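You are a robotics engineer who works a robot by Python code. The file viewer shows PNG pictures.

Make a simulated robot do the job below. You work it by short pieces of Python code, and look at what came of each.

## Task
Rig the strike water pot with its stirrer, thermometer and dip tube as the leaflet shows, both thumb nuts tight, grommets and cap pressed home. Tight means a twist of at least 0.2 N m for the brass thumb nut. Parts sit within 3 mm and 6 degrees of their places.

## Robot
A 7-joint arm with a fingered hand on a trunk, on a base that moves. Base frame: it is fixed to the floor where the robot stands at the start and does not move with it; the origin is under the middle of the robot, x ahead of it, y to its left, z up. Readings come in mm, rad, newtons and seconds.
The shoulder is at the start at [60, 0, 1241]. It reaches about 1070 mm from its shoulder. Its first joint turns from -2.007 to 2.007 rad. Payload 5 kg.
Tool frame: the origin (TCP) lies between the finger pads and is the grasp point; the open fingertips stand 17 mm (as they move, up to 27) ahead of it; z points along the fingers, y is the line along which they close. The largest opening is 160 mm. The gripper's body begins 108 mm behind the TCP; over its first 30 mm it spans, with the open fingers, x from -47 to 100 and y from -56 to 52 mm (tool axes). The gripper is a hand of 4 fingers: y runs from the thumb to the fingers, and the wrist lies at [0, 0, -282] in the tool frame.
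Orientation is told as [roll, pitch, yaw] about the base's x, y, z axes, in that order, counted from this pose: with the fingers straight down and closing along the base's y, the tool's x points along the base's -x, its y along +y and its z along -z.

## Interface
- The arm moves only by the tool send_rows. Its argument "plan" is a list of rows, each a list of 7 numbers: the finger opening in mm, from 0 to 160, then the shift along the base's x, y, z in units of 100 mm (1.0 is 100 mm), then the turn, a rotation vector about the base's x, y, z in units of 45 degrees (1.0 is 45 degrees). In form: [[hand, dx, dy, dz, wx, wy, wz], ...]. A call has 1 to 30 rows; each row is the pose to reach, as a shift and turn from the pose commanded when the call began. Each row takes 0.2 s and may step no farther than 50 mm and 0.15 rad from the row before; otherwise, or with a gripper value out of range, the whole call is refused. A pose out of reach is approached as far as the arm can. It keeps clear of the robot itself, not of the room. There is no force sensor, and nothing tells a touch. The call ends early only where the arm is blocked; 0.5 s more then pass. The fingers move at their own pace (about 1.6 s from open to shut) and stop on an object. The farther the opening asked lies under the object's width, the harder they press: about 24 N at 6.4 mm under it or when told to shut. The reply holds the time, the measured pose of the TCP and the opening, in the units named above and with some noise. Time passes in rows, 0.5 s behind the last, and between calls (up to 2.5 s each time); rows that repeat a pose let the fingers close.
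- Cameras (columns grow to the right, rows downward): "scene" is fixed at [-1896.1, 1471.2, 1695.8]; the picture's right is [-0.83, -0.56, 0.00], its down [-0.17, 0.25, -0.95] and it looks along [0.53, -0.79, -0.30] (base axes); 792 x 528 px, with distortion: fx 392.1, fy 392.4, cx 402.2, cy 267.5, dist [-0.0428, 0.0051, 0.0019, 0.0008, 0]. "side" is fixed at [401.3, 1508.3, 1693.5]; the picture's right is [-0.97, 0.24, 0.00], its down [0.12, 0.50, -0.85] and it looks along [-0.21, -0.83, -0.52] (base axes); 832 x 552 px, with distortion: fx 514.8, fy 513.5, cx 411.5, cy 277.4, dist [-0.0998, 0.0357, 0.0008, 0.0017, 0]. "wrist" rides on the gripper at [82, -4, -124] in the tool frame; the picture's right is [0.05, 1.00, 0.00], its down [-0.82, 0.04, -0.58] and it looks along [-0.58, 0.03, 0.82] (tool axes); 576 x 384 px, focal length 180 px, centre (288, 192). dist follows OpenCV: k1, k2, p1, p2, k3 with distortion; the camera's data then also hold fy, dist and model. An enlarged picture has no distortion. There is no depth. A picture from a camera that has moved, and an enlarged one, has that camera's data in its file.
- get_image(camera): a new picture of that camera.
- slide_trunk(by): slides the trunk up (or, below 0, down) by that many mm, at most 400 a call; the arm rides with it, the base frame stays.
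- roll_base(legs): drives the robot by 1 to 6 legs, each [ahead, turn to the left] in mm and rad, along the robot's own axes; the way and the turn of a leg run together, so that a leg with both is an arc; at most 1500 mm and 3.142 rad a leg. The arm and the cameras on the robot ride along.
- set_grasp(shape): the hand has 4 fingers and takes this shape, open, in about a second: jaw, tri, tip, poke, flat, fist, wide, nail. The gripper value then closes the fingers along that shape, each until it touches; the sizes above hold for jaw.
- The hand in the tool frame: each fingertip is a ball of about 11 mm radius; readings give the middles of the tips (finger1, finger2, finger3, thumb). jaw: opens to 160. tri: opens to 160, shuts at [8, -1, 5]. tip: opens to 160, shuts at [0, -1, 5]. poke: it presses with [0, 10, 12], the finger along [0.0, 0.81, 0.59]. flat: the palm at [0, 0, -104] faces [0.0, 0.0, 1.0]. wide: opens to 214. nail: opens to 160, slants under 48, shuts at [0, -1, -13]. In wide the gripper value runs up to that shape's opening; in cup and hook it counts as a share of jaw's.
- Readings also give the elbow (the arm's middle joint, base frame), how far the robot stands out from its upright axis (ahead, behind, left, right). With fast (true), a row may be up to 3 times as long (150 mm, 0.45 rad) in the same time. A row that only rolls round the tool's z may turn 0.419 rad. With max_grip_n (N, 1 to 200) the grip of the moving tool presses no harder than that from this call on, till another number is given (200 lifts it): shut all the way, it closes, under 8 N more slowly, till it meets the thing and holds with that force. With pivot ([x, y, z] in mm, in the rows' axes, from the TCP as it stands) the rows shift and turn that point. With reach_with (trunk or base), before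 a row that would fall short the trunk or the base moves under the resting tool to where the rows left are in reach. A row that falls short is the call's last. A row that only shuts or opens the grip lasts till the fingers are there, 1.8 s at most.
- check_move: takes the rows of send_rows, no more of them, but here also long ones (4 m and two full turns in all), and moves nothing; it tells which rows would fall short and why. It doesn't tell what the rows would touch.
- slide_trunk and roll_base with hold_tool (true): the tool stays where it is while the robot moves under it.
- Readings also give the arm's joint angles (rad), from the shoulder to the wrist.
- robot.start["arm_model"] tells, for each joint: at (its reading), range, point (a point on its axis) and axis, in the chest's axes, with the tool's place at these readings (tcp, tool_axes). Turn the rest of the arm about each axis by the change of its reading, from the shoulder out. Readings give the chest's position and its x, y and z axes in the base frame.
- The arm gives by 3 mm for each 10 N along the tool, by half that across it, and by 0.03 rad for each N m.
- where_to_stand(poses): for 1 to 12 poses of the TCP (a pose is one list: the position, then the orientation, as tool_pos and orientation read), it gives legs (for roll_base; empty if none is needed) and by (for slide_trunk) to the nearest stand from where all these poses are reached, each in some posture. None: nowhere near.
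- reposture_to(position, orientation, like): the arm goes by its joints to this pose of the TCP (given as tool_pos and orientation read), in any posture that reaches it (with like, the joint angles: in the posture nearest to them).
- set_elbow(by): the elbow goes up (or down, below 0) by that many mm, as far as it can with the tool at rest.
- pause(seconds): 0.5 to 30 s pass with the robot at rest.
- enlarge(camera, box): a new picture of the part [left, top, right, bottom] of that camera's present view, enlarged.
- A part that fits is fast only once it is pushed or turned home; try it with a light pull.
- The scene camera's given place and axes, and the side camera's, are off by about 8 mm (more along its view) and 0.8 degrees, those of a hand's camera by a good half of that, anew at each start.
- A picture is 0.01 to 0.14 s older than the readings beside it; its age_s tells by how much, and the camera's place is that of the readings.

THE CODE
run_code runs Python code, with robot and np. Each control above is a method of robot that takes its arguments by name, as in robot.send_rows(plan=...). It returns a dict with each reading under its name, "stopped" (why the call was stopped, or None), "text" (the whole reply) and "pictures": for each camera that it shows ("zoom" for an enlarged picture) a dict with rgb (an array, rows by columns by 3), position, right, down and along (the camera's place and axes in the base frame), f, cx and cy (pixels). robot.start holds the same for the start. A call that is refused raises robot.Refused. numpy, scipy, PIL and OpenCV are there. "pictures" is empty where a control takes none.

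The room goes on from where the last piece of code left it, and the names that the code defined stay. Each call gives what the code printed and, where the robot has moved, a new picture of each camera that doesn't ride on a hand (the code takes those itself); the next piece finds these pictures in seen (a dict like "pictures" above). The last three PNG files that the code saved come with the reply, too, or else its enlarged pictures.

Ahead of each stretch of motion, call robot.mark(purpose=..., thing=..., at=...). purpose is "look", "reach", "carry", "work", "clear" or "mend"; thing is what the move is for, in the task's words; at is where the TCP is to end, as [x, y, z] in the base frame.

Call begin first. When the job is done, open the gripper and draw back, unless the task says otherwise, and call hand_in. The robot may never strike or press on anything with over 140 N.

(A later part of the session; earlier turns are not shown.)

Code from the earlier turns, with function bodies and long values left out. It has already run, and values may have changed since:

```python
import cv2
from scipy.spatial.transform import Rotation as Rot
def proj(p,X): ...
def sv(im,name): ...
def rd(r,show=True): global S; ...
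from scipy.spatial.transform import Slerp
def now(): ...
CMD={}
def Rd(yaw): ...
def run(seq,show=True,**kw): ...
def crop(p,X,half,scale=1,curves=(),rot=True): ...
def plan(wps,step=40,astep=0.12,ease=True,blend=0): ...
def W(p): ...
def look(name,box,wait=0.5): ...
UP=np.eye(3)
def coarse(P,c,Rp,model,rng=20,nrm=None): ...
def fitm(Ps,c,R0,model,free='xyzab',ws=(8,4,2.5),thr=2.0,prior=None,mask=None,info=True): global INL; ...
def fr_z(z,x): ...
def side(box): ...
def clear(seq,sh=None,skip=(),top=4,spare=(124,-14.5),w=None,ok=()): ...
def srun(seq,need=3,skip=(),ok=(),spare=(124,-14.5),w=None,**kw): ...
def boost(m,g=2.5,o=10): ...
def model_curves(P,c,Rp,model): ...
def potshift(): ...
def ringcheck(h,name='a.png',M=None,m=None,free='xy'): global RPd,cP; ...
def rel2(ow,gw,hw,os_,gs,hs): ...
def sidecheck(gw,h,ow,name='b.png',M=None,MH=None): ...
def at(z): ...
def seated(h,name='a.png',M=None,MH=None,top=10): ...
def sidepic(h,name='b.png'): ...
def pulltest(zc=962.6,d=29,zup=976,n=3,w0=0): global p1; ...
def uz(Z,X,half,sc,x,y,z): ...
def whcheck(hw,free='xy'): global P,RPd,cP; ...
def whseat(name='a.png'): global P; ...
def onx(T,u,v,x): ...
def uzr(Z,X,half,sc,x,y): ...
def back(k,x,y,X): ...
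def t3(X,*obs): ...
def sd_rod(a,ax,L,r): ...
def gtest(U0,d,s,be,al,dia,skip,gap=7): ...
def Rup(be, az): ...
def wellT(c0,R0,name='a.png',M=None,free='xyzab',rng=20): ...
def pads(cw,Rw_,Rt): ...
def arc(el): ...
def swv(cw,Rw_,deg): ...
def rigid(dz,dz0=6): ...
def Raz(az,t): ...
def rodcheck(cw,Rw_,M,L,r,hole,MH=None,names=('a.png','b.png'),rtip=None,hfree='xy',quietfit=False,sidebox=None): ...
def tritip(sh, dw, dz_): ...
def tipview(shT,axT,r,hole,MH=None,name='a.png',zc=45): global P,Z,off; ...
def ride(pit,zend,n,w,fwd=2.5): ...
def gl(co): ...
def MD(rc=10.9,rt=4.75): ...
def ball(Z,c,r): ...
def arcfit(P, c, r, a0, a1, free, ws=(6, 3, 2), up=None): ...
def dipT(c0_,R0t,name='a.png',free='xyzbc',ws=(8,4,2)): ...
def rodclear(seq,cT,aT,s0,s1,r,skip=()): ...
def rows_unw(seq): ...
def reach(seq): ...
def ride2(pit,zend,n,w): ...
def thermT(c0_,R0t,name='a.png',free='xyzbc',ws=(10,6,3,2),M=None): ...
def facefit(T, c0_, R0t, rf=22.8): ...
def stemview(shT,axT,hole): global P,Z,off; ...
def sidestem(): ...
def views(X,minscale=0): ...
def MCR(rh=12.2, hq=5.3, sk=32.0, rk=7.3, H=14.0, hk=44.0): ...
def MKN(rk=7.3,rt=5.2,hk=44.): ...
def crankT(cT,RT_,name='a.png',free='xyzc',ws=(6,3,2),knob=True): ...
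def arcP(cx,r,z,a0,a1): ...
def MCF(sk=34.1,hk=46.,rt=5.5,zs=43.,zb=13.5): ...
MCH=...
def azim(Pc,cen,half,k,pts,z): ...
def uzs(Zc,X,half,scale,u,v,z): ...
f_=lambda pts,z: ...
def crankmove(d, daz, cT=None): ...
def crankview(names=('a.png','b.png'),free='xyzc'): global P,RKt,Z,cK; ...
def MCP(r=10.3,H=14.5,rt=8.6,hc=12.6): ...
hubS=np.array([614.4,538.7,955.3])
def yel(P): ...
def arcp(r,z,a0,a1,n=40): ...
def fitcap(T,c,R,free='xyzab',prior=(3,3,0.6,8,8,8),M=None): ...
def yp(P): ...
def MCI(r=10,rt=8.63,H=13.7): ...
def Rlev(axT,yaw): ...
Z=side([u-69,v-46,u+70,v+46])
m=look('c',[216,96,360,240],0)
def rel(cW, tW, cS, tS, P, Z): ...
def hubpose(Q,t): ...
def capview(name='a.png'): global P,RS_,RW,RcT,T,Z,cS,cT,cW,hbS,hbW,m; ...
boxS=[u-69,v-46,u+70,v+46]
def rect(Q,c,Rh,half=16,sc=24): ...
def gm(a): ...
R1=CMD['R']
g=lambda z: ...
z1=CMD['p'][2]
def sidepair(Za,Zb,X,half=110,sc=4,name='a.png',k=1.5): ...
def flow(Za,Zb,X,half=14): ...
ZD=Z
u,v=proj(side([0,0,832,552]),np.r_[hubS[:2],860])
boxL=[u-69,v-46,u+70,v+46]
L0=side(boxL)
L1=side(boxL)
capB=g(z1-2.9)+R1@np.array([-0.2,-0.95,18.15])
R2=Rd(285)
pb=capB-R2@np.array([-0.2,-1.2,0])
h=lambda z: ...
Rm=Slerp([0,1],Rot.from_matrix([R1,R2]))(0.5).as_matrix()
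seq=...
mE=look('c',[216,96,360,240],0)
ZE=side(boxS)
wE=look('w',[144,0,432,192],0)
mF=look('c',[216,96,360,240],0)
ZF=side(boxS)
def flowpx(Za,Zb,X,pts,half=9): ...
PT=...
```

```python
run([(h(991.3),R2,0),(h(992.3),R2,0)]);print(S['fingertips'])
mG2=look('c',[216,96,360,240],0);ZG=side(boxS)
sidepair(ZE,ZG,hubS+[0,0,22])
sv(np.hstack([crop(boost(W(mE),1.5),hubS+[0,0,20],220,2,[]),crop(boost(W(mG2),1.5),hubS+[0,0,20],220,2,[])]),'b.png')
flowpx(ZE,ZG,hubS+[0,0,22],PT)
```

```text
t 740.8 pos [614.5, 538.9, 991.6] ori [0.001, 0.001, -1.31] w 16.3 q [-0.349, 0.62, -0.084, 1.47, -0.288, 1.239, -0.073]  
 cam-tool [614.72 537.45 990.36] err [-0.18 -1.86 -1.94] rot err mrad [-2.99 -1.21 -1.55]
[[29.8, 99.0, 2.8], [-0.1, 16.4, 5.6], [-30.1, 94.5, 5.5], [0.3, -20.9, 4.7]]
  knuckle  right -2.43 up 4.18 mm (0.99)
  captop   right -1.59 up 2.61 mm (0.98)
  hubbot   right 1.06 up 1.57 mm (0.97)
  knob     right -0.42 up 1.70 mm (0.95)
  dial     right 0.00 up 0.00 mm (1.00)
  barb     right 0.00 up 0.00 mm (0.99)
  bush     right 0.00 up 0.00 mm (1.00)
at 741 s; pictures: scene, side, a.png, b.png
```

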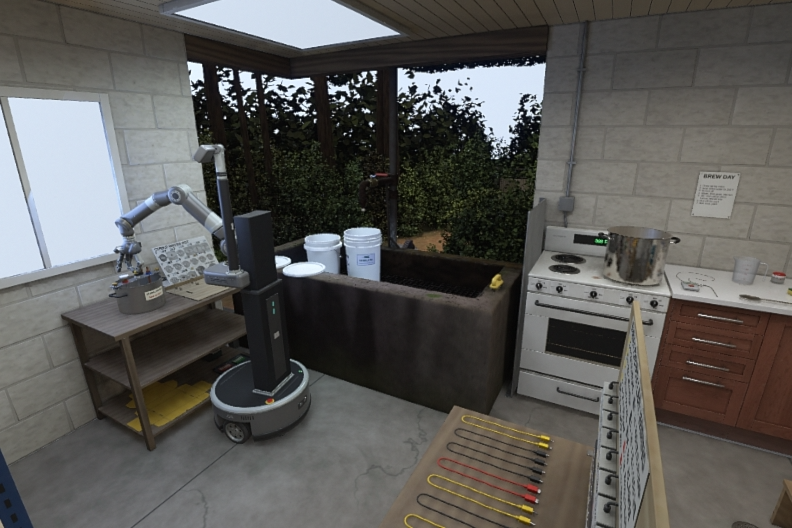

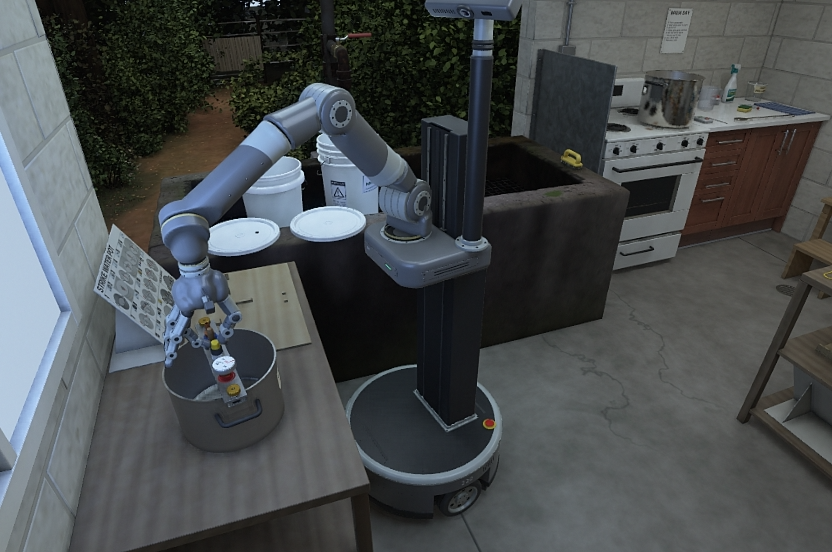

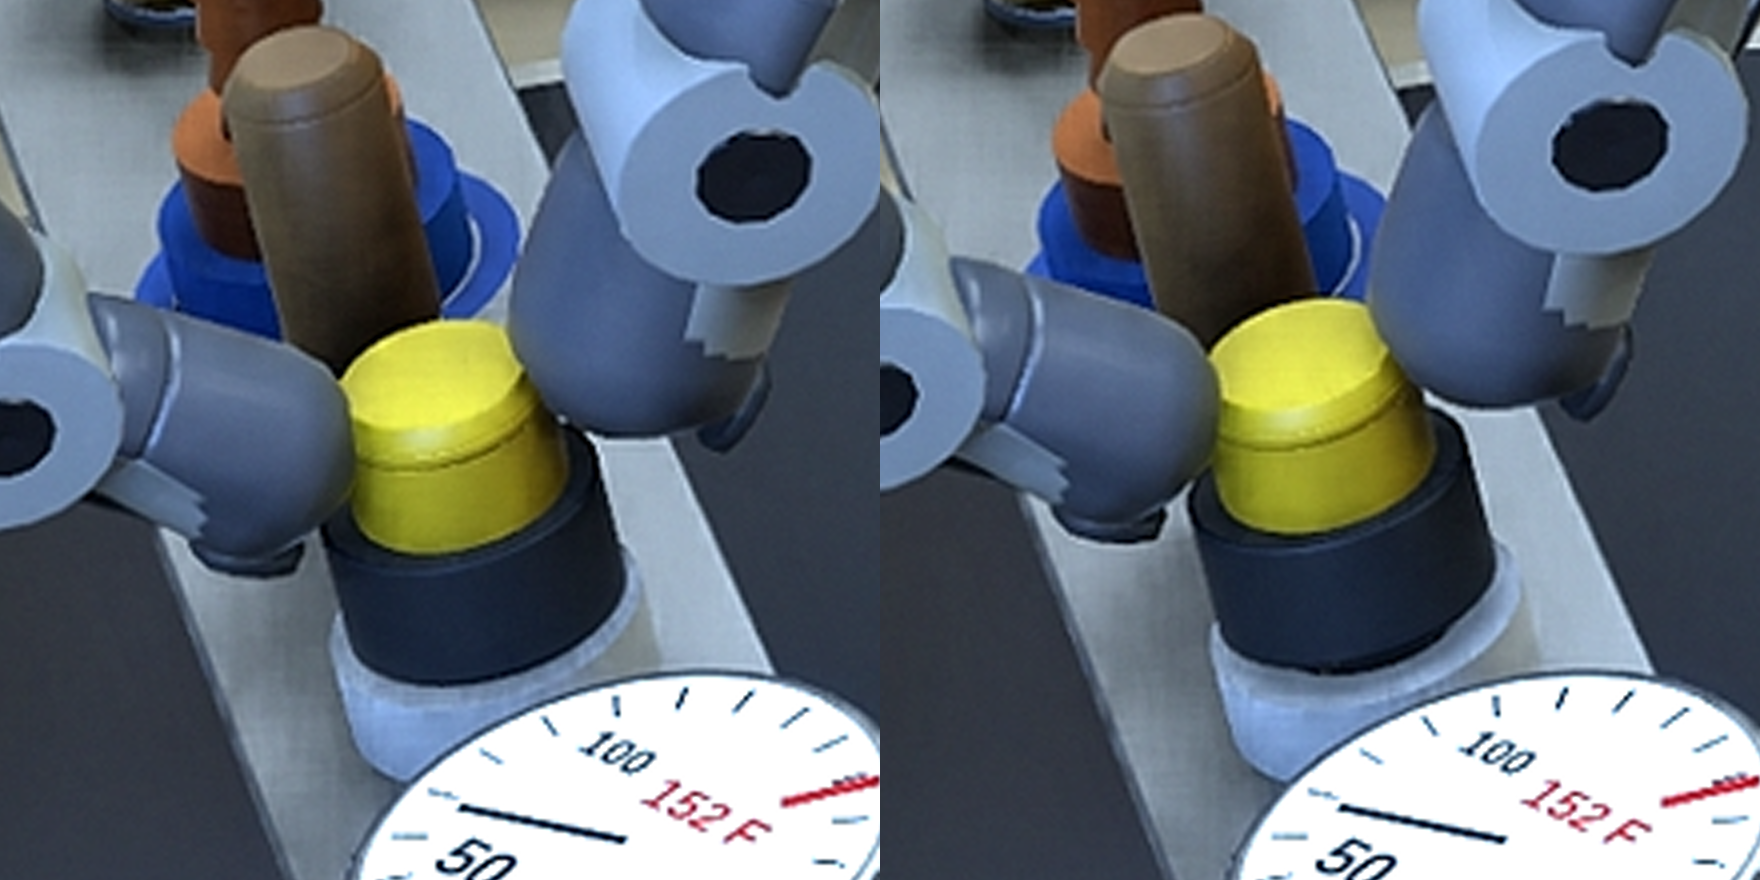

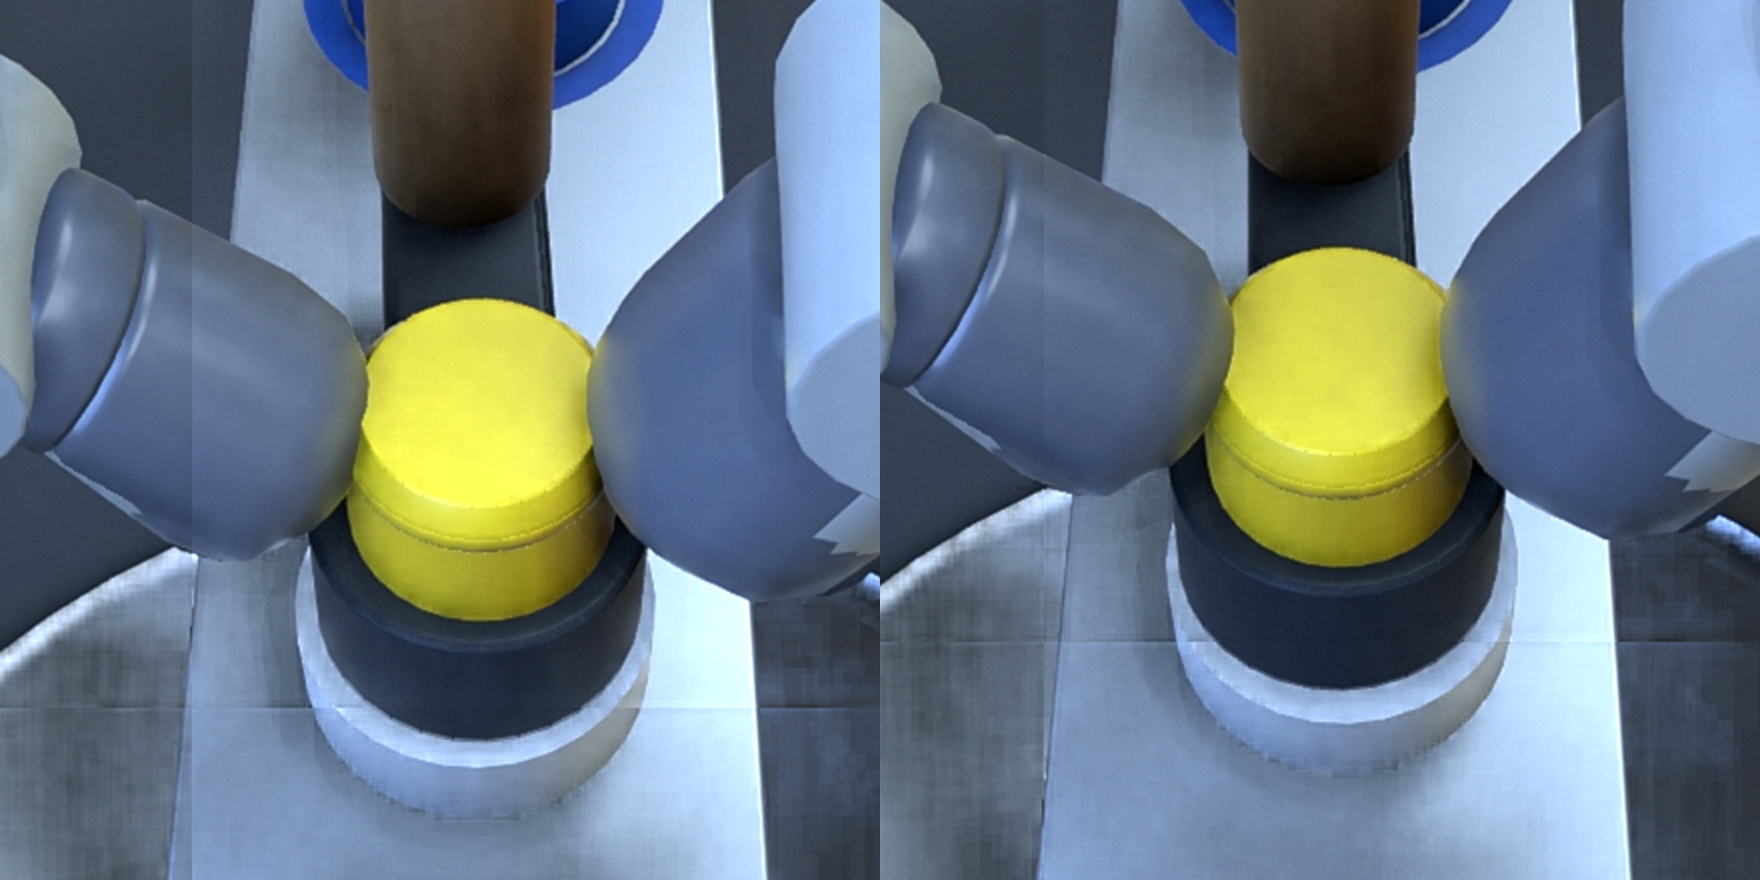

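```python
run([(h(990.3),R2,0),(h(988),R2,0),(h(986.3),R2,0)],show=False)
ZH=side(boxS);flowpx(ZE,ZH,hubS+[0,0,22],PT)
robot.mark(purpose='clear',thing='yellow cap',at=[560,470,1110])
seq=[(h(986.5),R2,24),(h(987),R2,34)]
run(seq,show=False)
seq=plan([(h(1030),R2,50),([600,520,1085],R2,70),([545,455,1120],R2,80)],step=[18,32,36],blend=30)
srun(seq,need=1.5,skip=('shaft','cap'))
ZI=side(boxS);flowpx(ZE,ZI,hubS+[0,0,22],PT)
sidepair(ZE,ZI,hubS+[0,0,22])
```

```text
knuckle  right -1.48 up 0.13 mm (0.99)
  captop   right -0.74 up -0.52 mm (0.98)
  hubbot   right -0.32 up -0.39 mm (0.99)
  knob     right 0.42 up -0.13 mm (0.99)
  dial     right 0.00 up 0.00 mm (1.00)
  barb     right 0.11 up 0.00 mm (0.95)
  bush     right 0.00 up 0.00 mm (1.00)
  clear: f2-hubS 17.6@0, th-hubS 18.4@0, f2-armS 23.6@0, th-armS 24.5@0
t 745.8 pos [544.5, 454.0, 1119.0] ori [0.001, 0.001, -1.31] w 78.8 q [-0.321, 0.248, -0.11, 1.696, -0.377, 1.419, -0.185]  
 cam-tool [ 542.72  454.53 1117.7 ] err [-2.28 -0.47 -2.3 ] rot err mrad [ 0.27 -1.02 -2.52]
  knuckle  right -4.76 up 5.87 mm (0.09)
  captop   right -0.95 up -0.52 mm (0.93)
  hubbot   right -0.21 up -0.39 mm (0.99)
  knob     right 0.32 up -0.26 mm (0.86)
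  dial     right 0.00 up 0.00 mm (1.00)
  barb     right 0.00 up 0.00 mm (0.67)
  bush     right -0.11 up 0.00 mm (0.98)
at 746 s; pictures: scene, side, a.png
```

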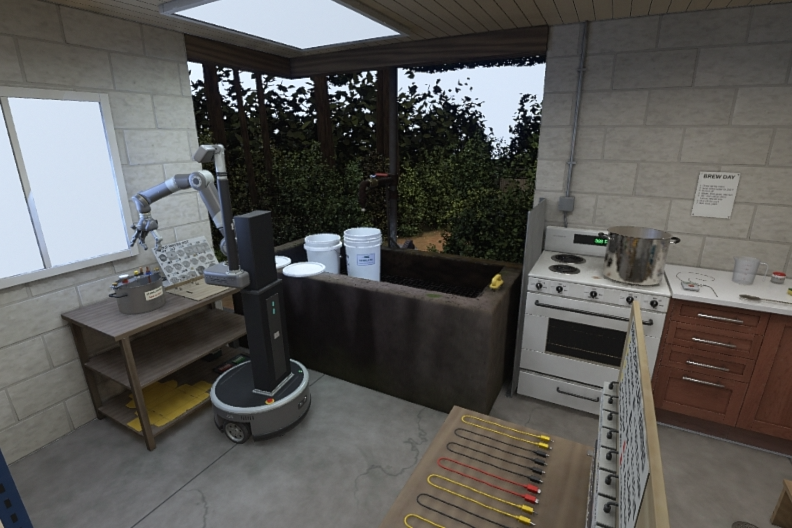

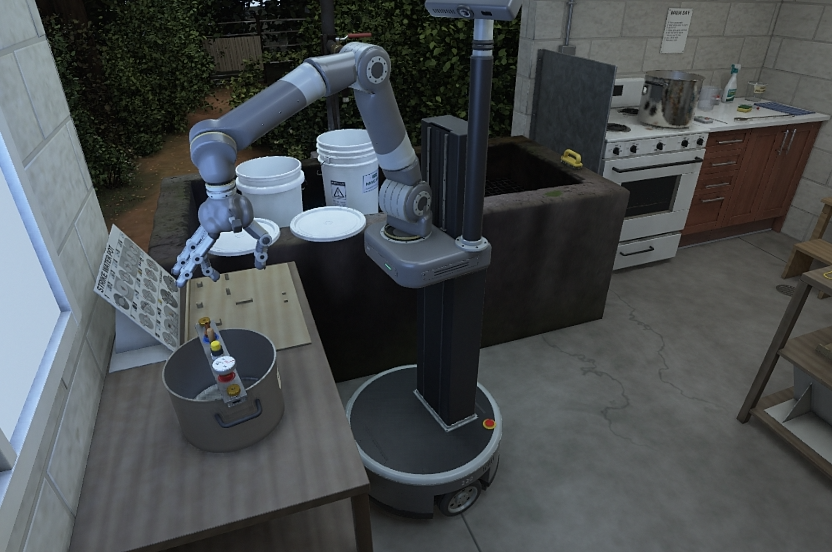

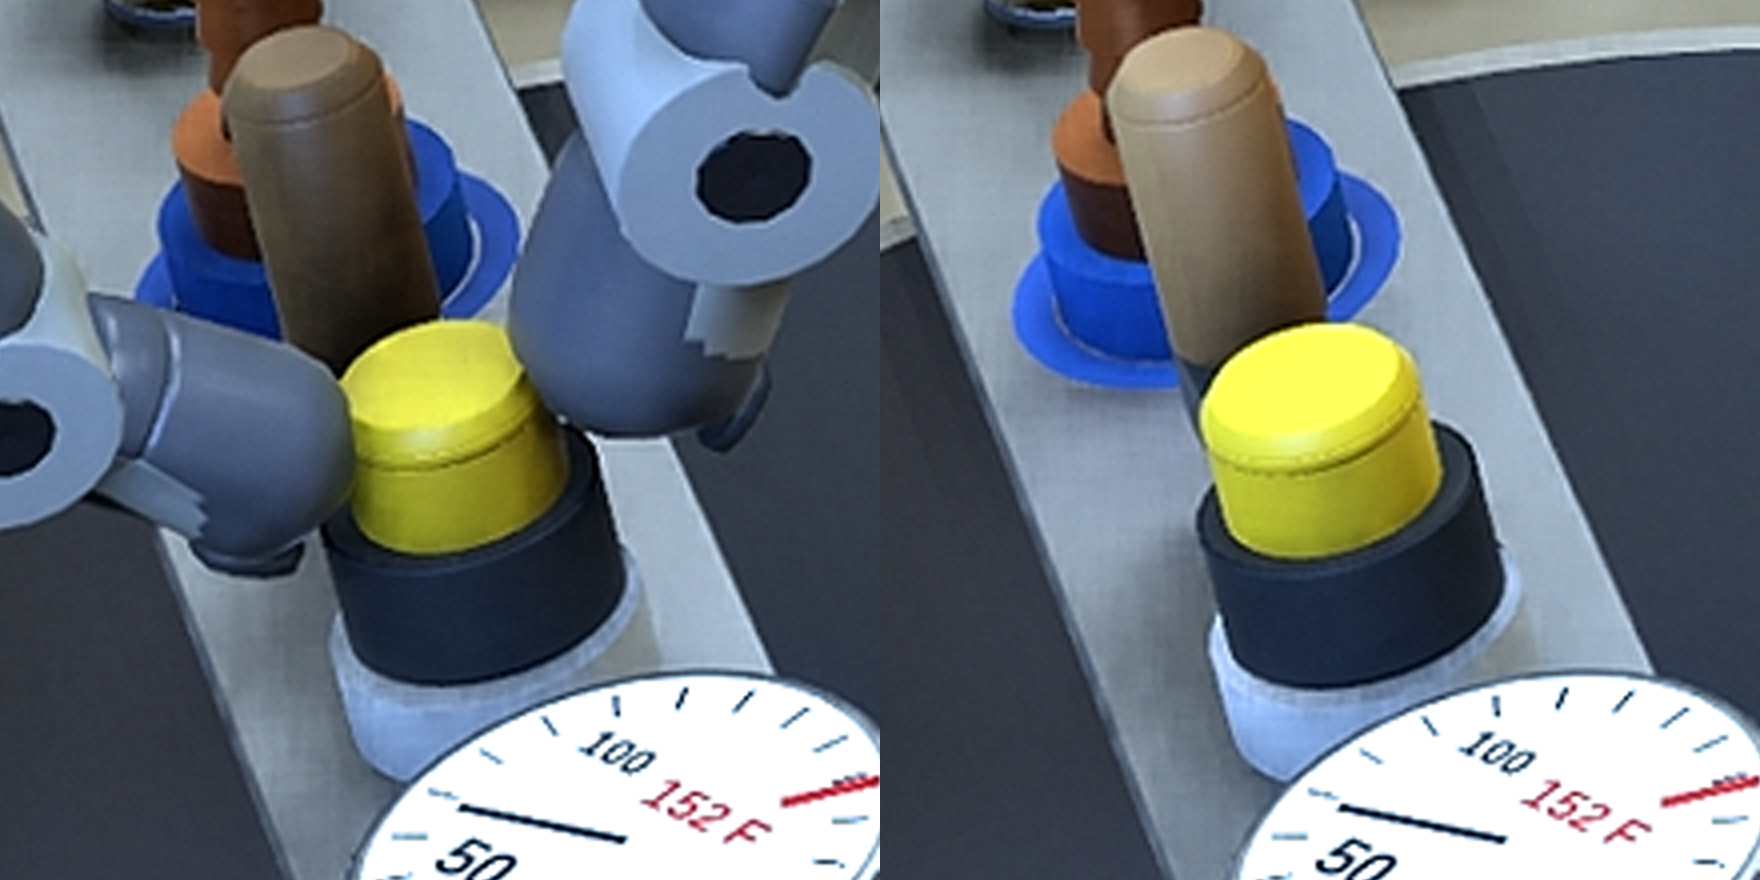

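```python
mf=look('f',[0,0,576,384],0);Pf=W(mf)
u,v=proj(Pf,np.r_[hubS[:2],900]);print(u,v,np.asarray(Pf['rgb']).shape)
im=np.ascontiguousarray(np.rot90(np.asarray(boost(Pf,1.5)['rgb']),2))
if im.shape[1]>1900: im=cv2.resize(im,None,fx=1900/im.shape[1],fy=1900/im.shape[1],interpolation=cv2.INTER_AREA)
sv(im,'a.png')
u,v=proj(side([0,0,832,552]),np.r_[hubS[:2],930]);Zf=side([u-75,v-55,u+90,v+55])
sv(cv2.resize(np.asarray(boost(Zf,1.4)['rgb']),None,fx=1.8,fy=1.8,interpolation=cv2.INTER_CUBIC),'b.png')
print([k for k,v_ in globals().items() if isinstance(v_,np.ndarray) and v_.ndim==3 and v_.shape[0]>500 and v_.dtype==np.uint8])
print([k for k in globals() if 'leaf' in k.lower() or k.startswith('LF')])
```

```text
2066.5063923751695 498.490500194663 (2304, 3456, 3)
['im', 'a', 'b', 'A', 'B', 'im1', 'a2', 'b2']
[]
at 746 s; pictures: a.png, b.png
```

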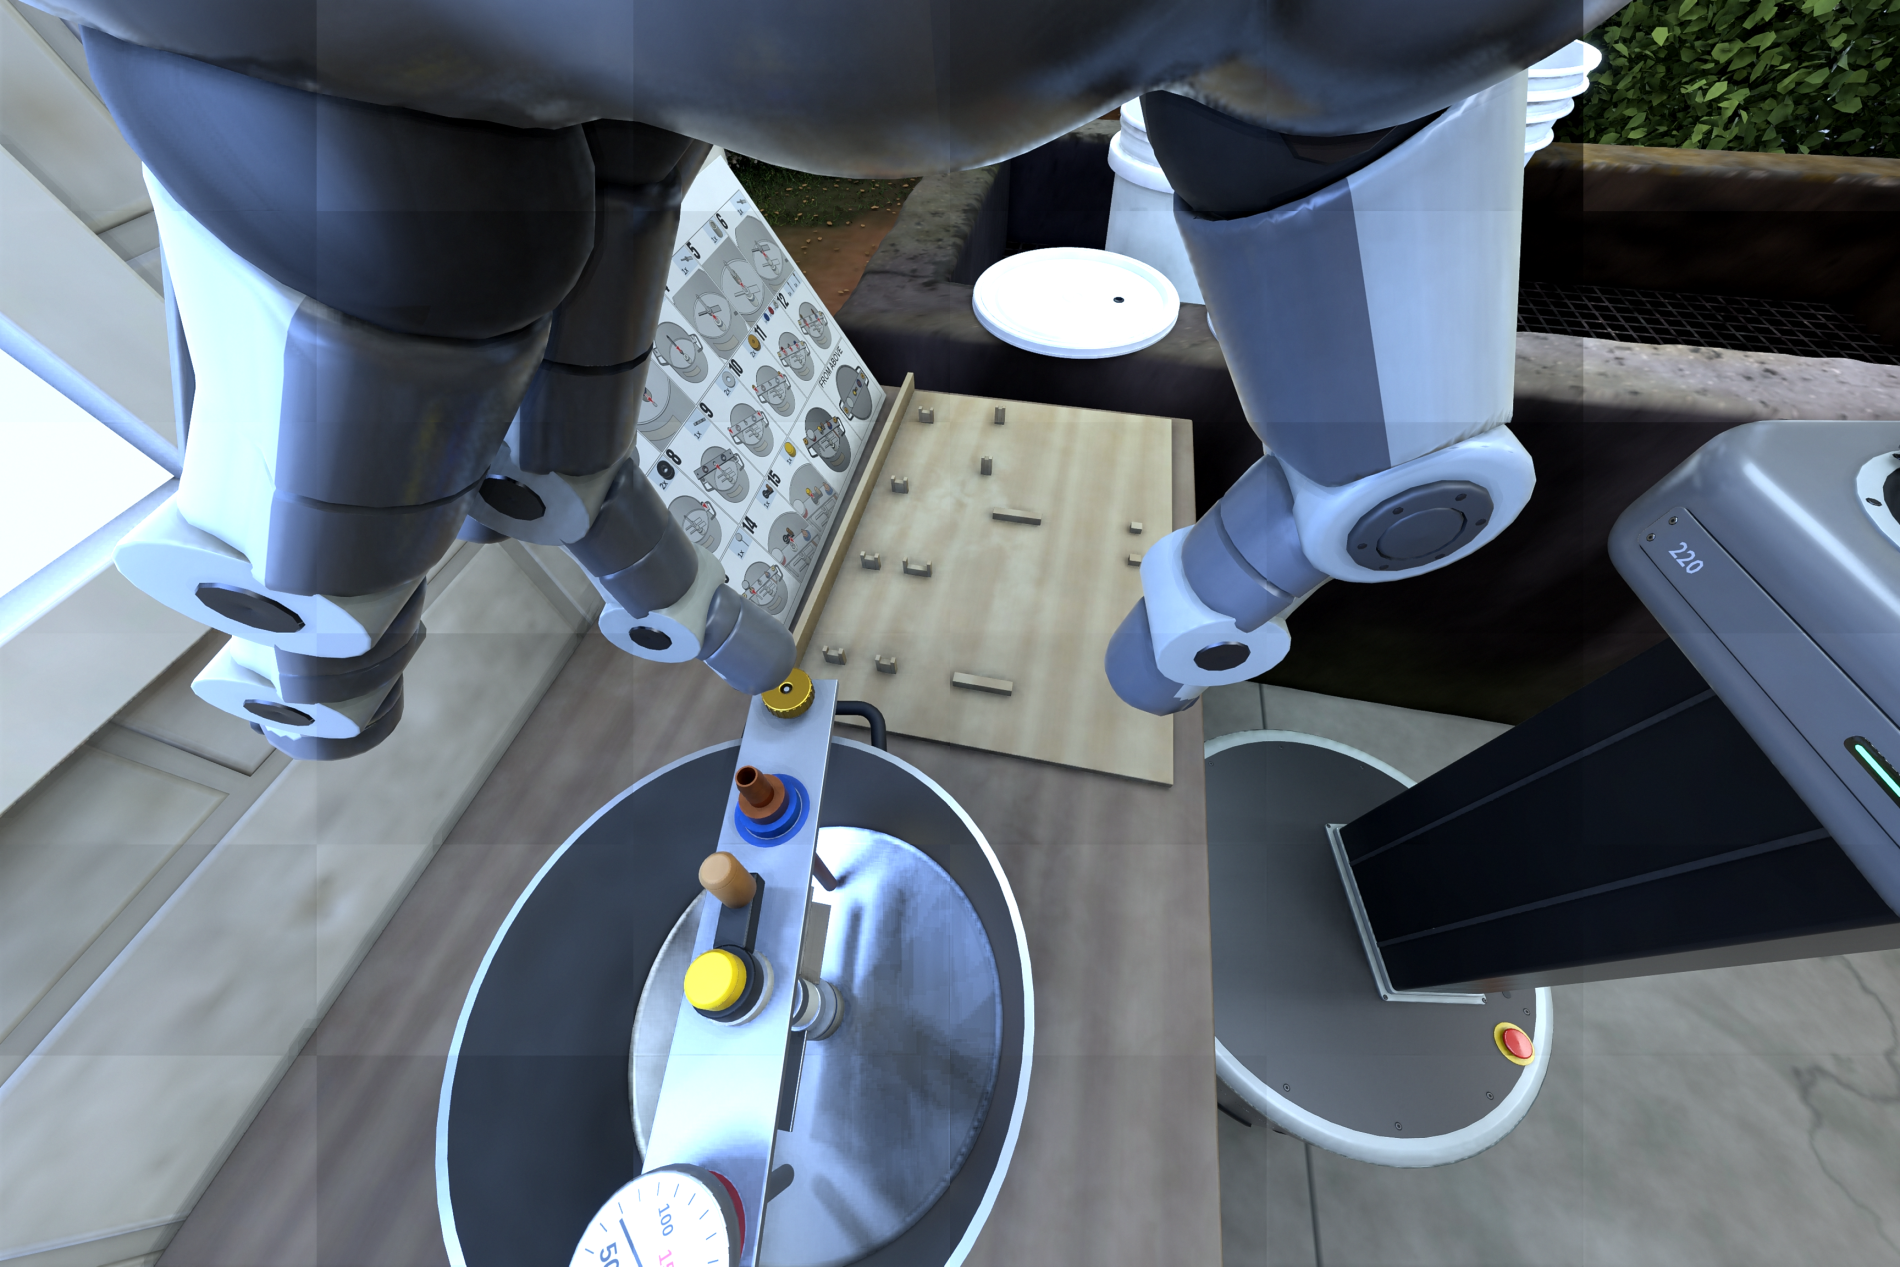

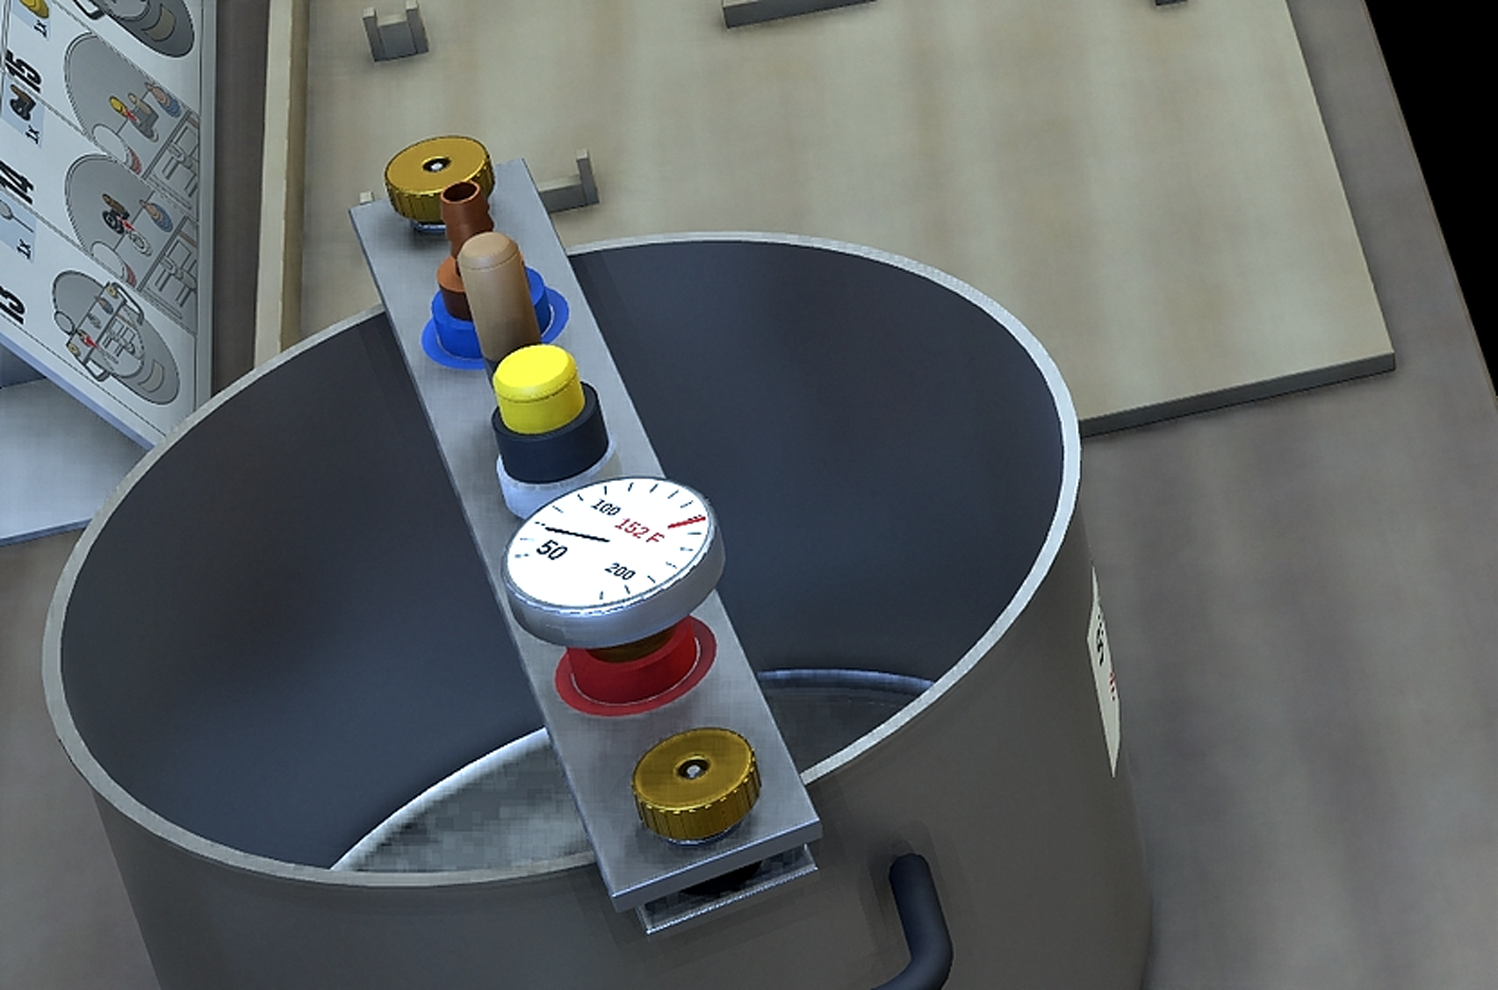

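```python
print(MCH)
Pn=Pf
c0=np.r_[hubS[:2],971.3]
MCa=[('c',13.7,8.55,'all'),('c',0,10,'near'),('s',0.5,9,10)]
cc=coarse(yp(Pn),c0,UP,MCa,25)
cw,Rw=fitm(yp(Pn),cc,UP,MCa,free='xyab',ws=(5,3,2))
Zs=side(boxS)
cs_,Rs_=fitm(yp(Zs),coarse(yp(Zs),c0,UP,MCa,12),UP,MCa,free='xyab',ws=(5,3,2))
Rk=fr_z(np.array([0.015,-0.045,1.]),[np.cos(np.radians(-71.7)),np.sin(np.radians(-71.7)),0])
kw,Rkw=fitm(Pn,np.r_[cw[:2],957.3],Rk,MCH,free='xyabc',ws=(5,3,2))
ks,Rks=fitm(Zs,np.r_[cs_[:2],957.3],Rk,MCH,free='xyabc',ws=(5,3,2))
for n,R_ in (('cap wrist',Rw),('cap side',Rs_),('crank wrist',Rkw),('crank side',Rks)): print(n,'tilt %.1f deg'%np.degrees(np.arccos(R_[2,2])),'az %.1f'%np.degrees(np.arctan2(R_[1,0],R_[0,0])))
a=crop(boost(Pn,1.3),c0+[0,-10,0],220,2,model_curves(Pn,cw,Rw,MCa)+model_curves(Pn,kw,Rkw,MCH))
b=crop(boost(Zs,1.3),hubS+[0,0,22],110,4,model_curves(Zs,cs_,Rs_,MCa)+model_curves(Zs,ks,Rks,MCH),rot=False)
sv(np.hstack([a,b]),'a.png')
sv(crop(boost(Pn,1.5),np.r_[hubS[:2],830],300,2.5,[]),'b.png')
```

```text
[('c', 13.7, 12.9, 'all'), ('c', 0.3, 12.9, 'near'), ('s', 1, 13, 12.9), ('l', (5.4, -4.32, 14), (5.4, 4.32, 14)), ('l', (-5.4, -4.32, 14), (-5.4, 4.32, 14)), ('l', (-4.32, 5.4, 14), (4.32, 5.4, 14)), ('l', (-4.32, -5.4, 14), (4.32, -5.4, 14)), ('l', (13, 6.8, 13.6), (24, 6.8, 13.6)), ('l', (13, -6.8, 13.6), (24, -6.8, 13.6)), ('l', (14, 6.9, 0.3), (38, 6.9, 0.3))]
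  fit [611.72 539.04 971.3 ] axis [0.06, 0.005, 0.998]   inl 0.38 rms 0.38
  fit [614.63 538.43 971.3 ] axis [-0.005, 0.033, 0.999]   inl 0.52 rms 0.21
  fit [611.34 539.29 957.3 ] axis [0.041, -0.063, 0.997] xaxis [0.315, -0.946, -0.073] inl 0.34 rms 0.29
  fit [614.   539.66 957.3 ] axis [0.014, -0.017, 1.0] xaxis [0.312, -0.95, -0.021] inl 0.34 rms 0.28
cap wrist tilt 3.5 deg az -0.0
cap side tilt 1.9 deg az 0.0
crank wrist tilt 4.3 deg az -71.6
crank side tilt 1.3 deg az -71.8
at 746 s; pictures: a.png, b.png
```

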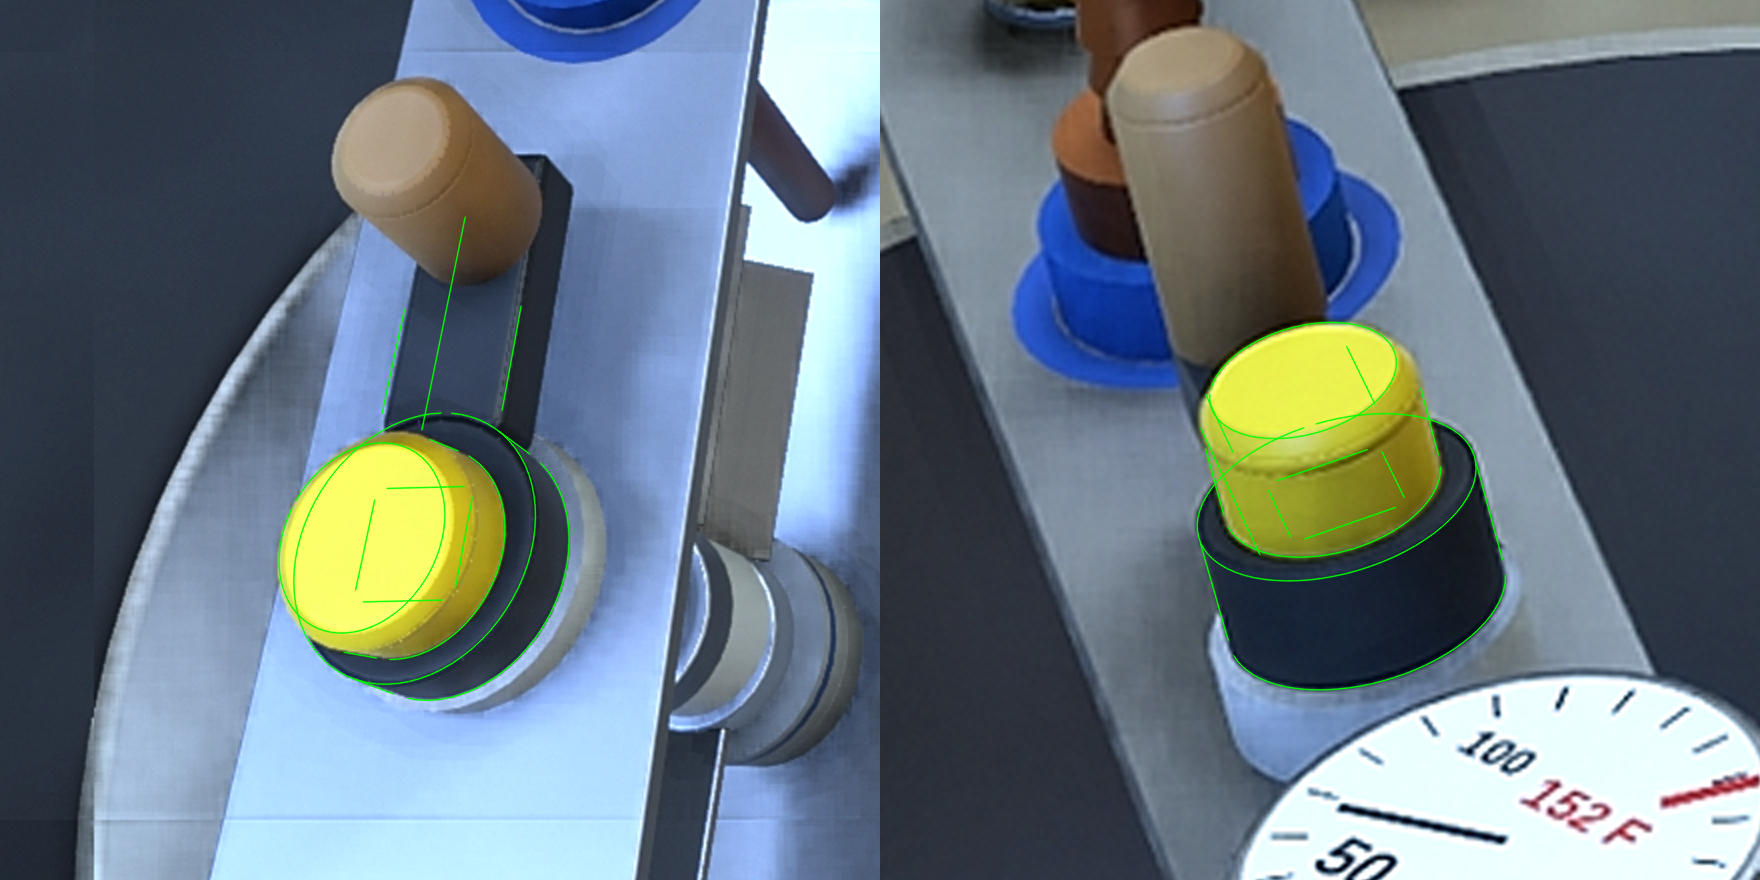

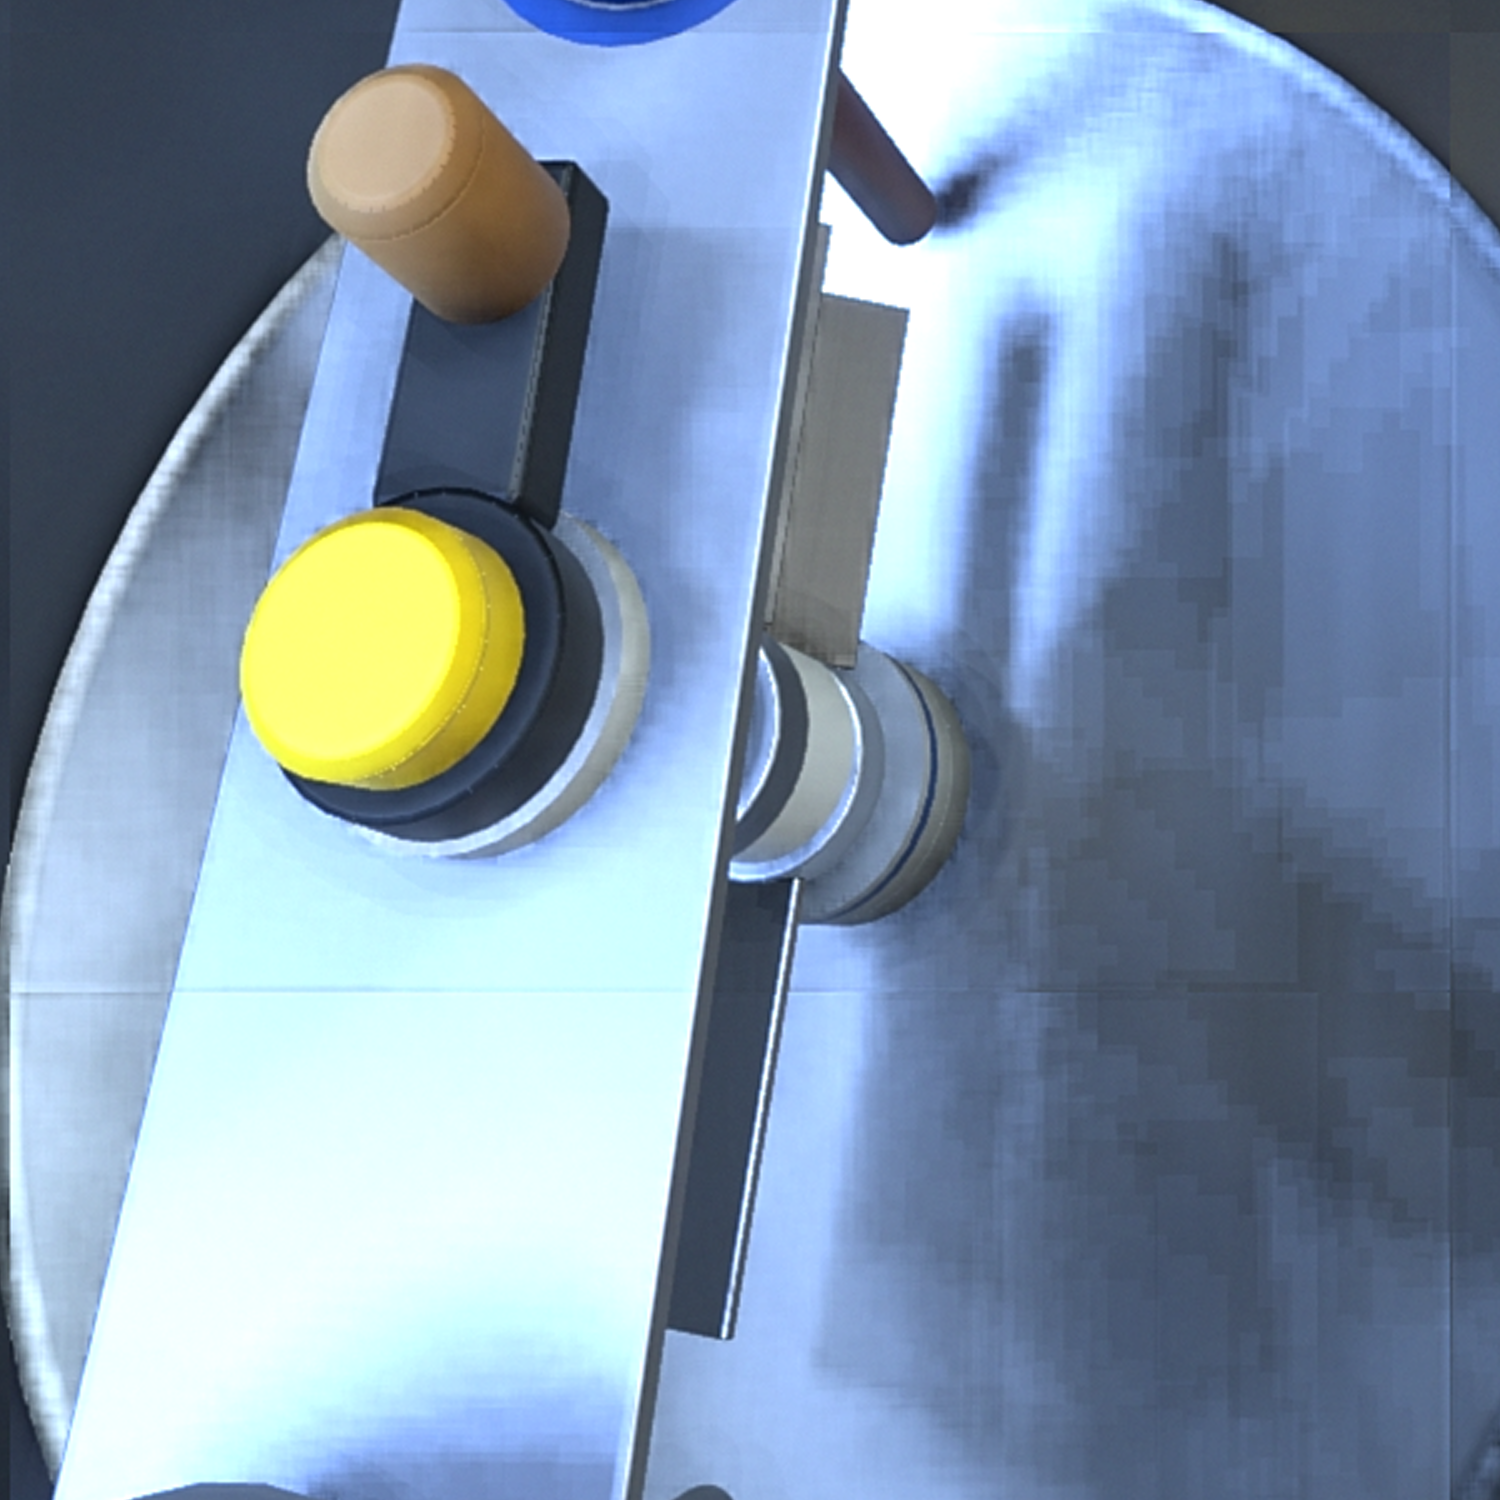

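Request:
hand_in()

```text
Handed in.
```

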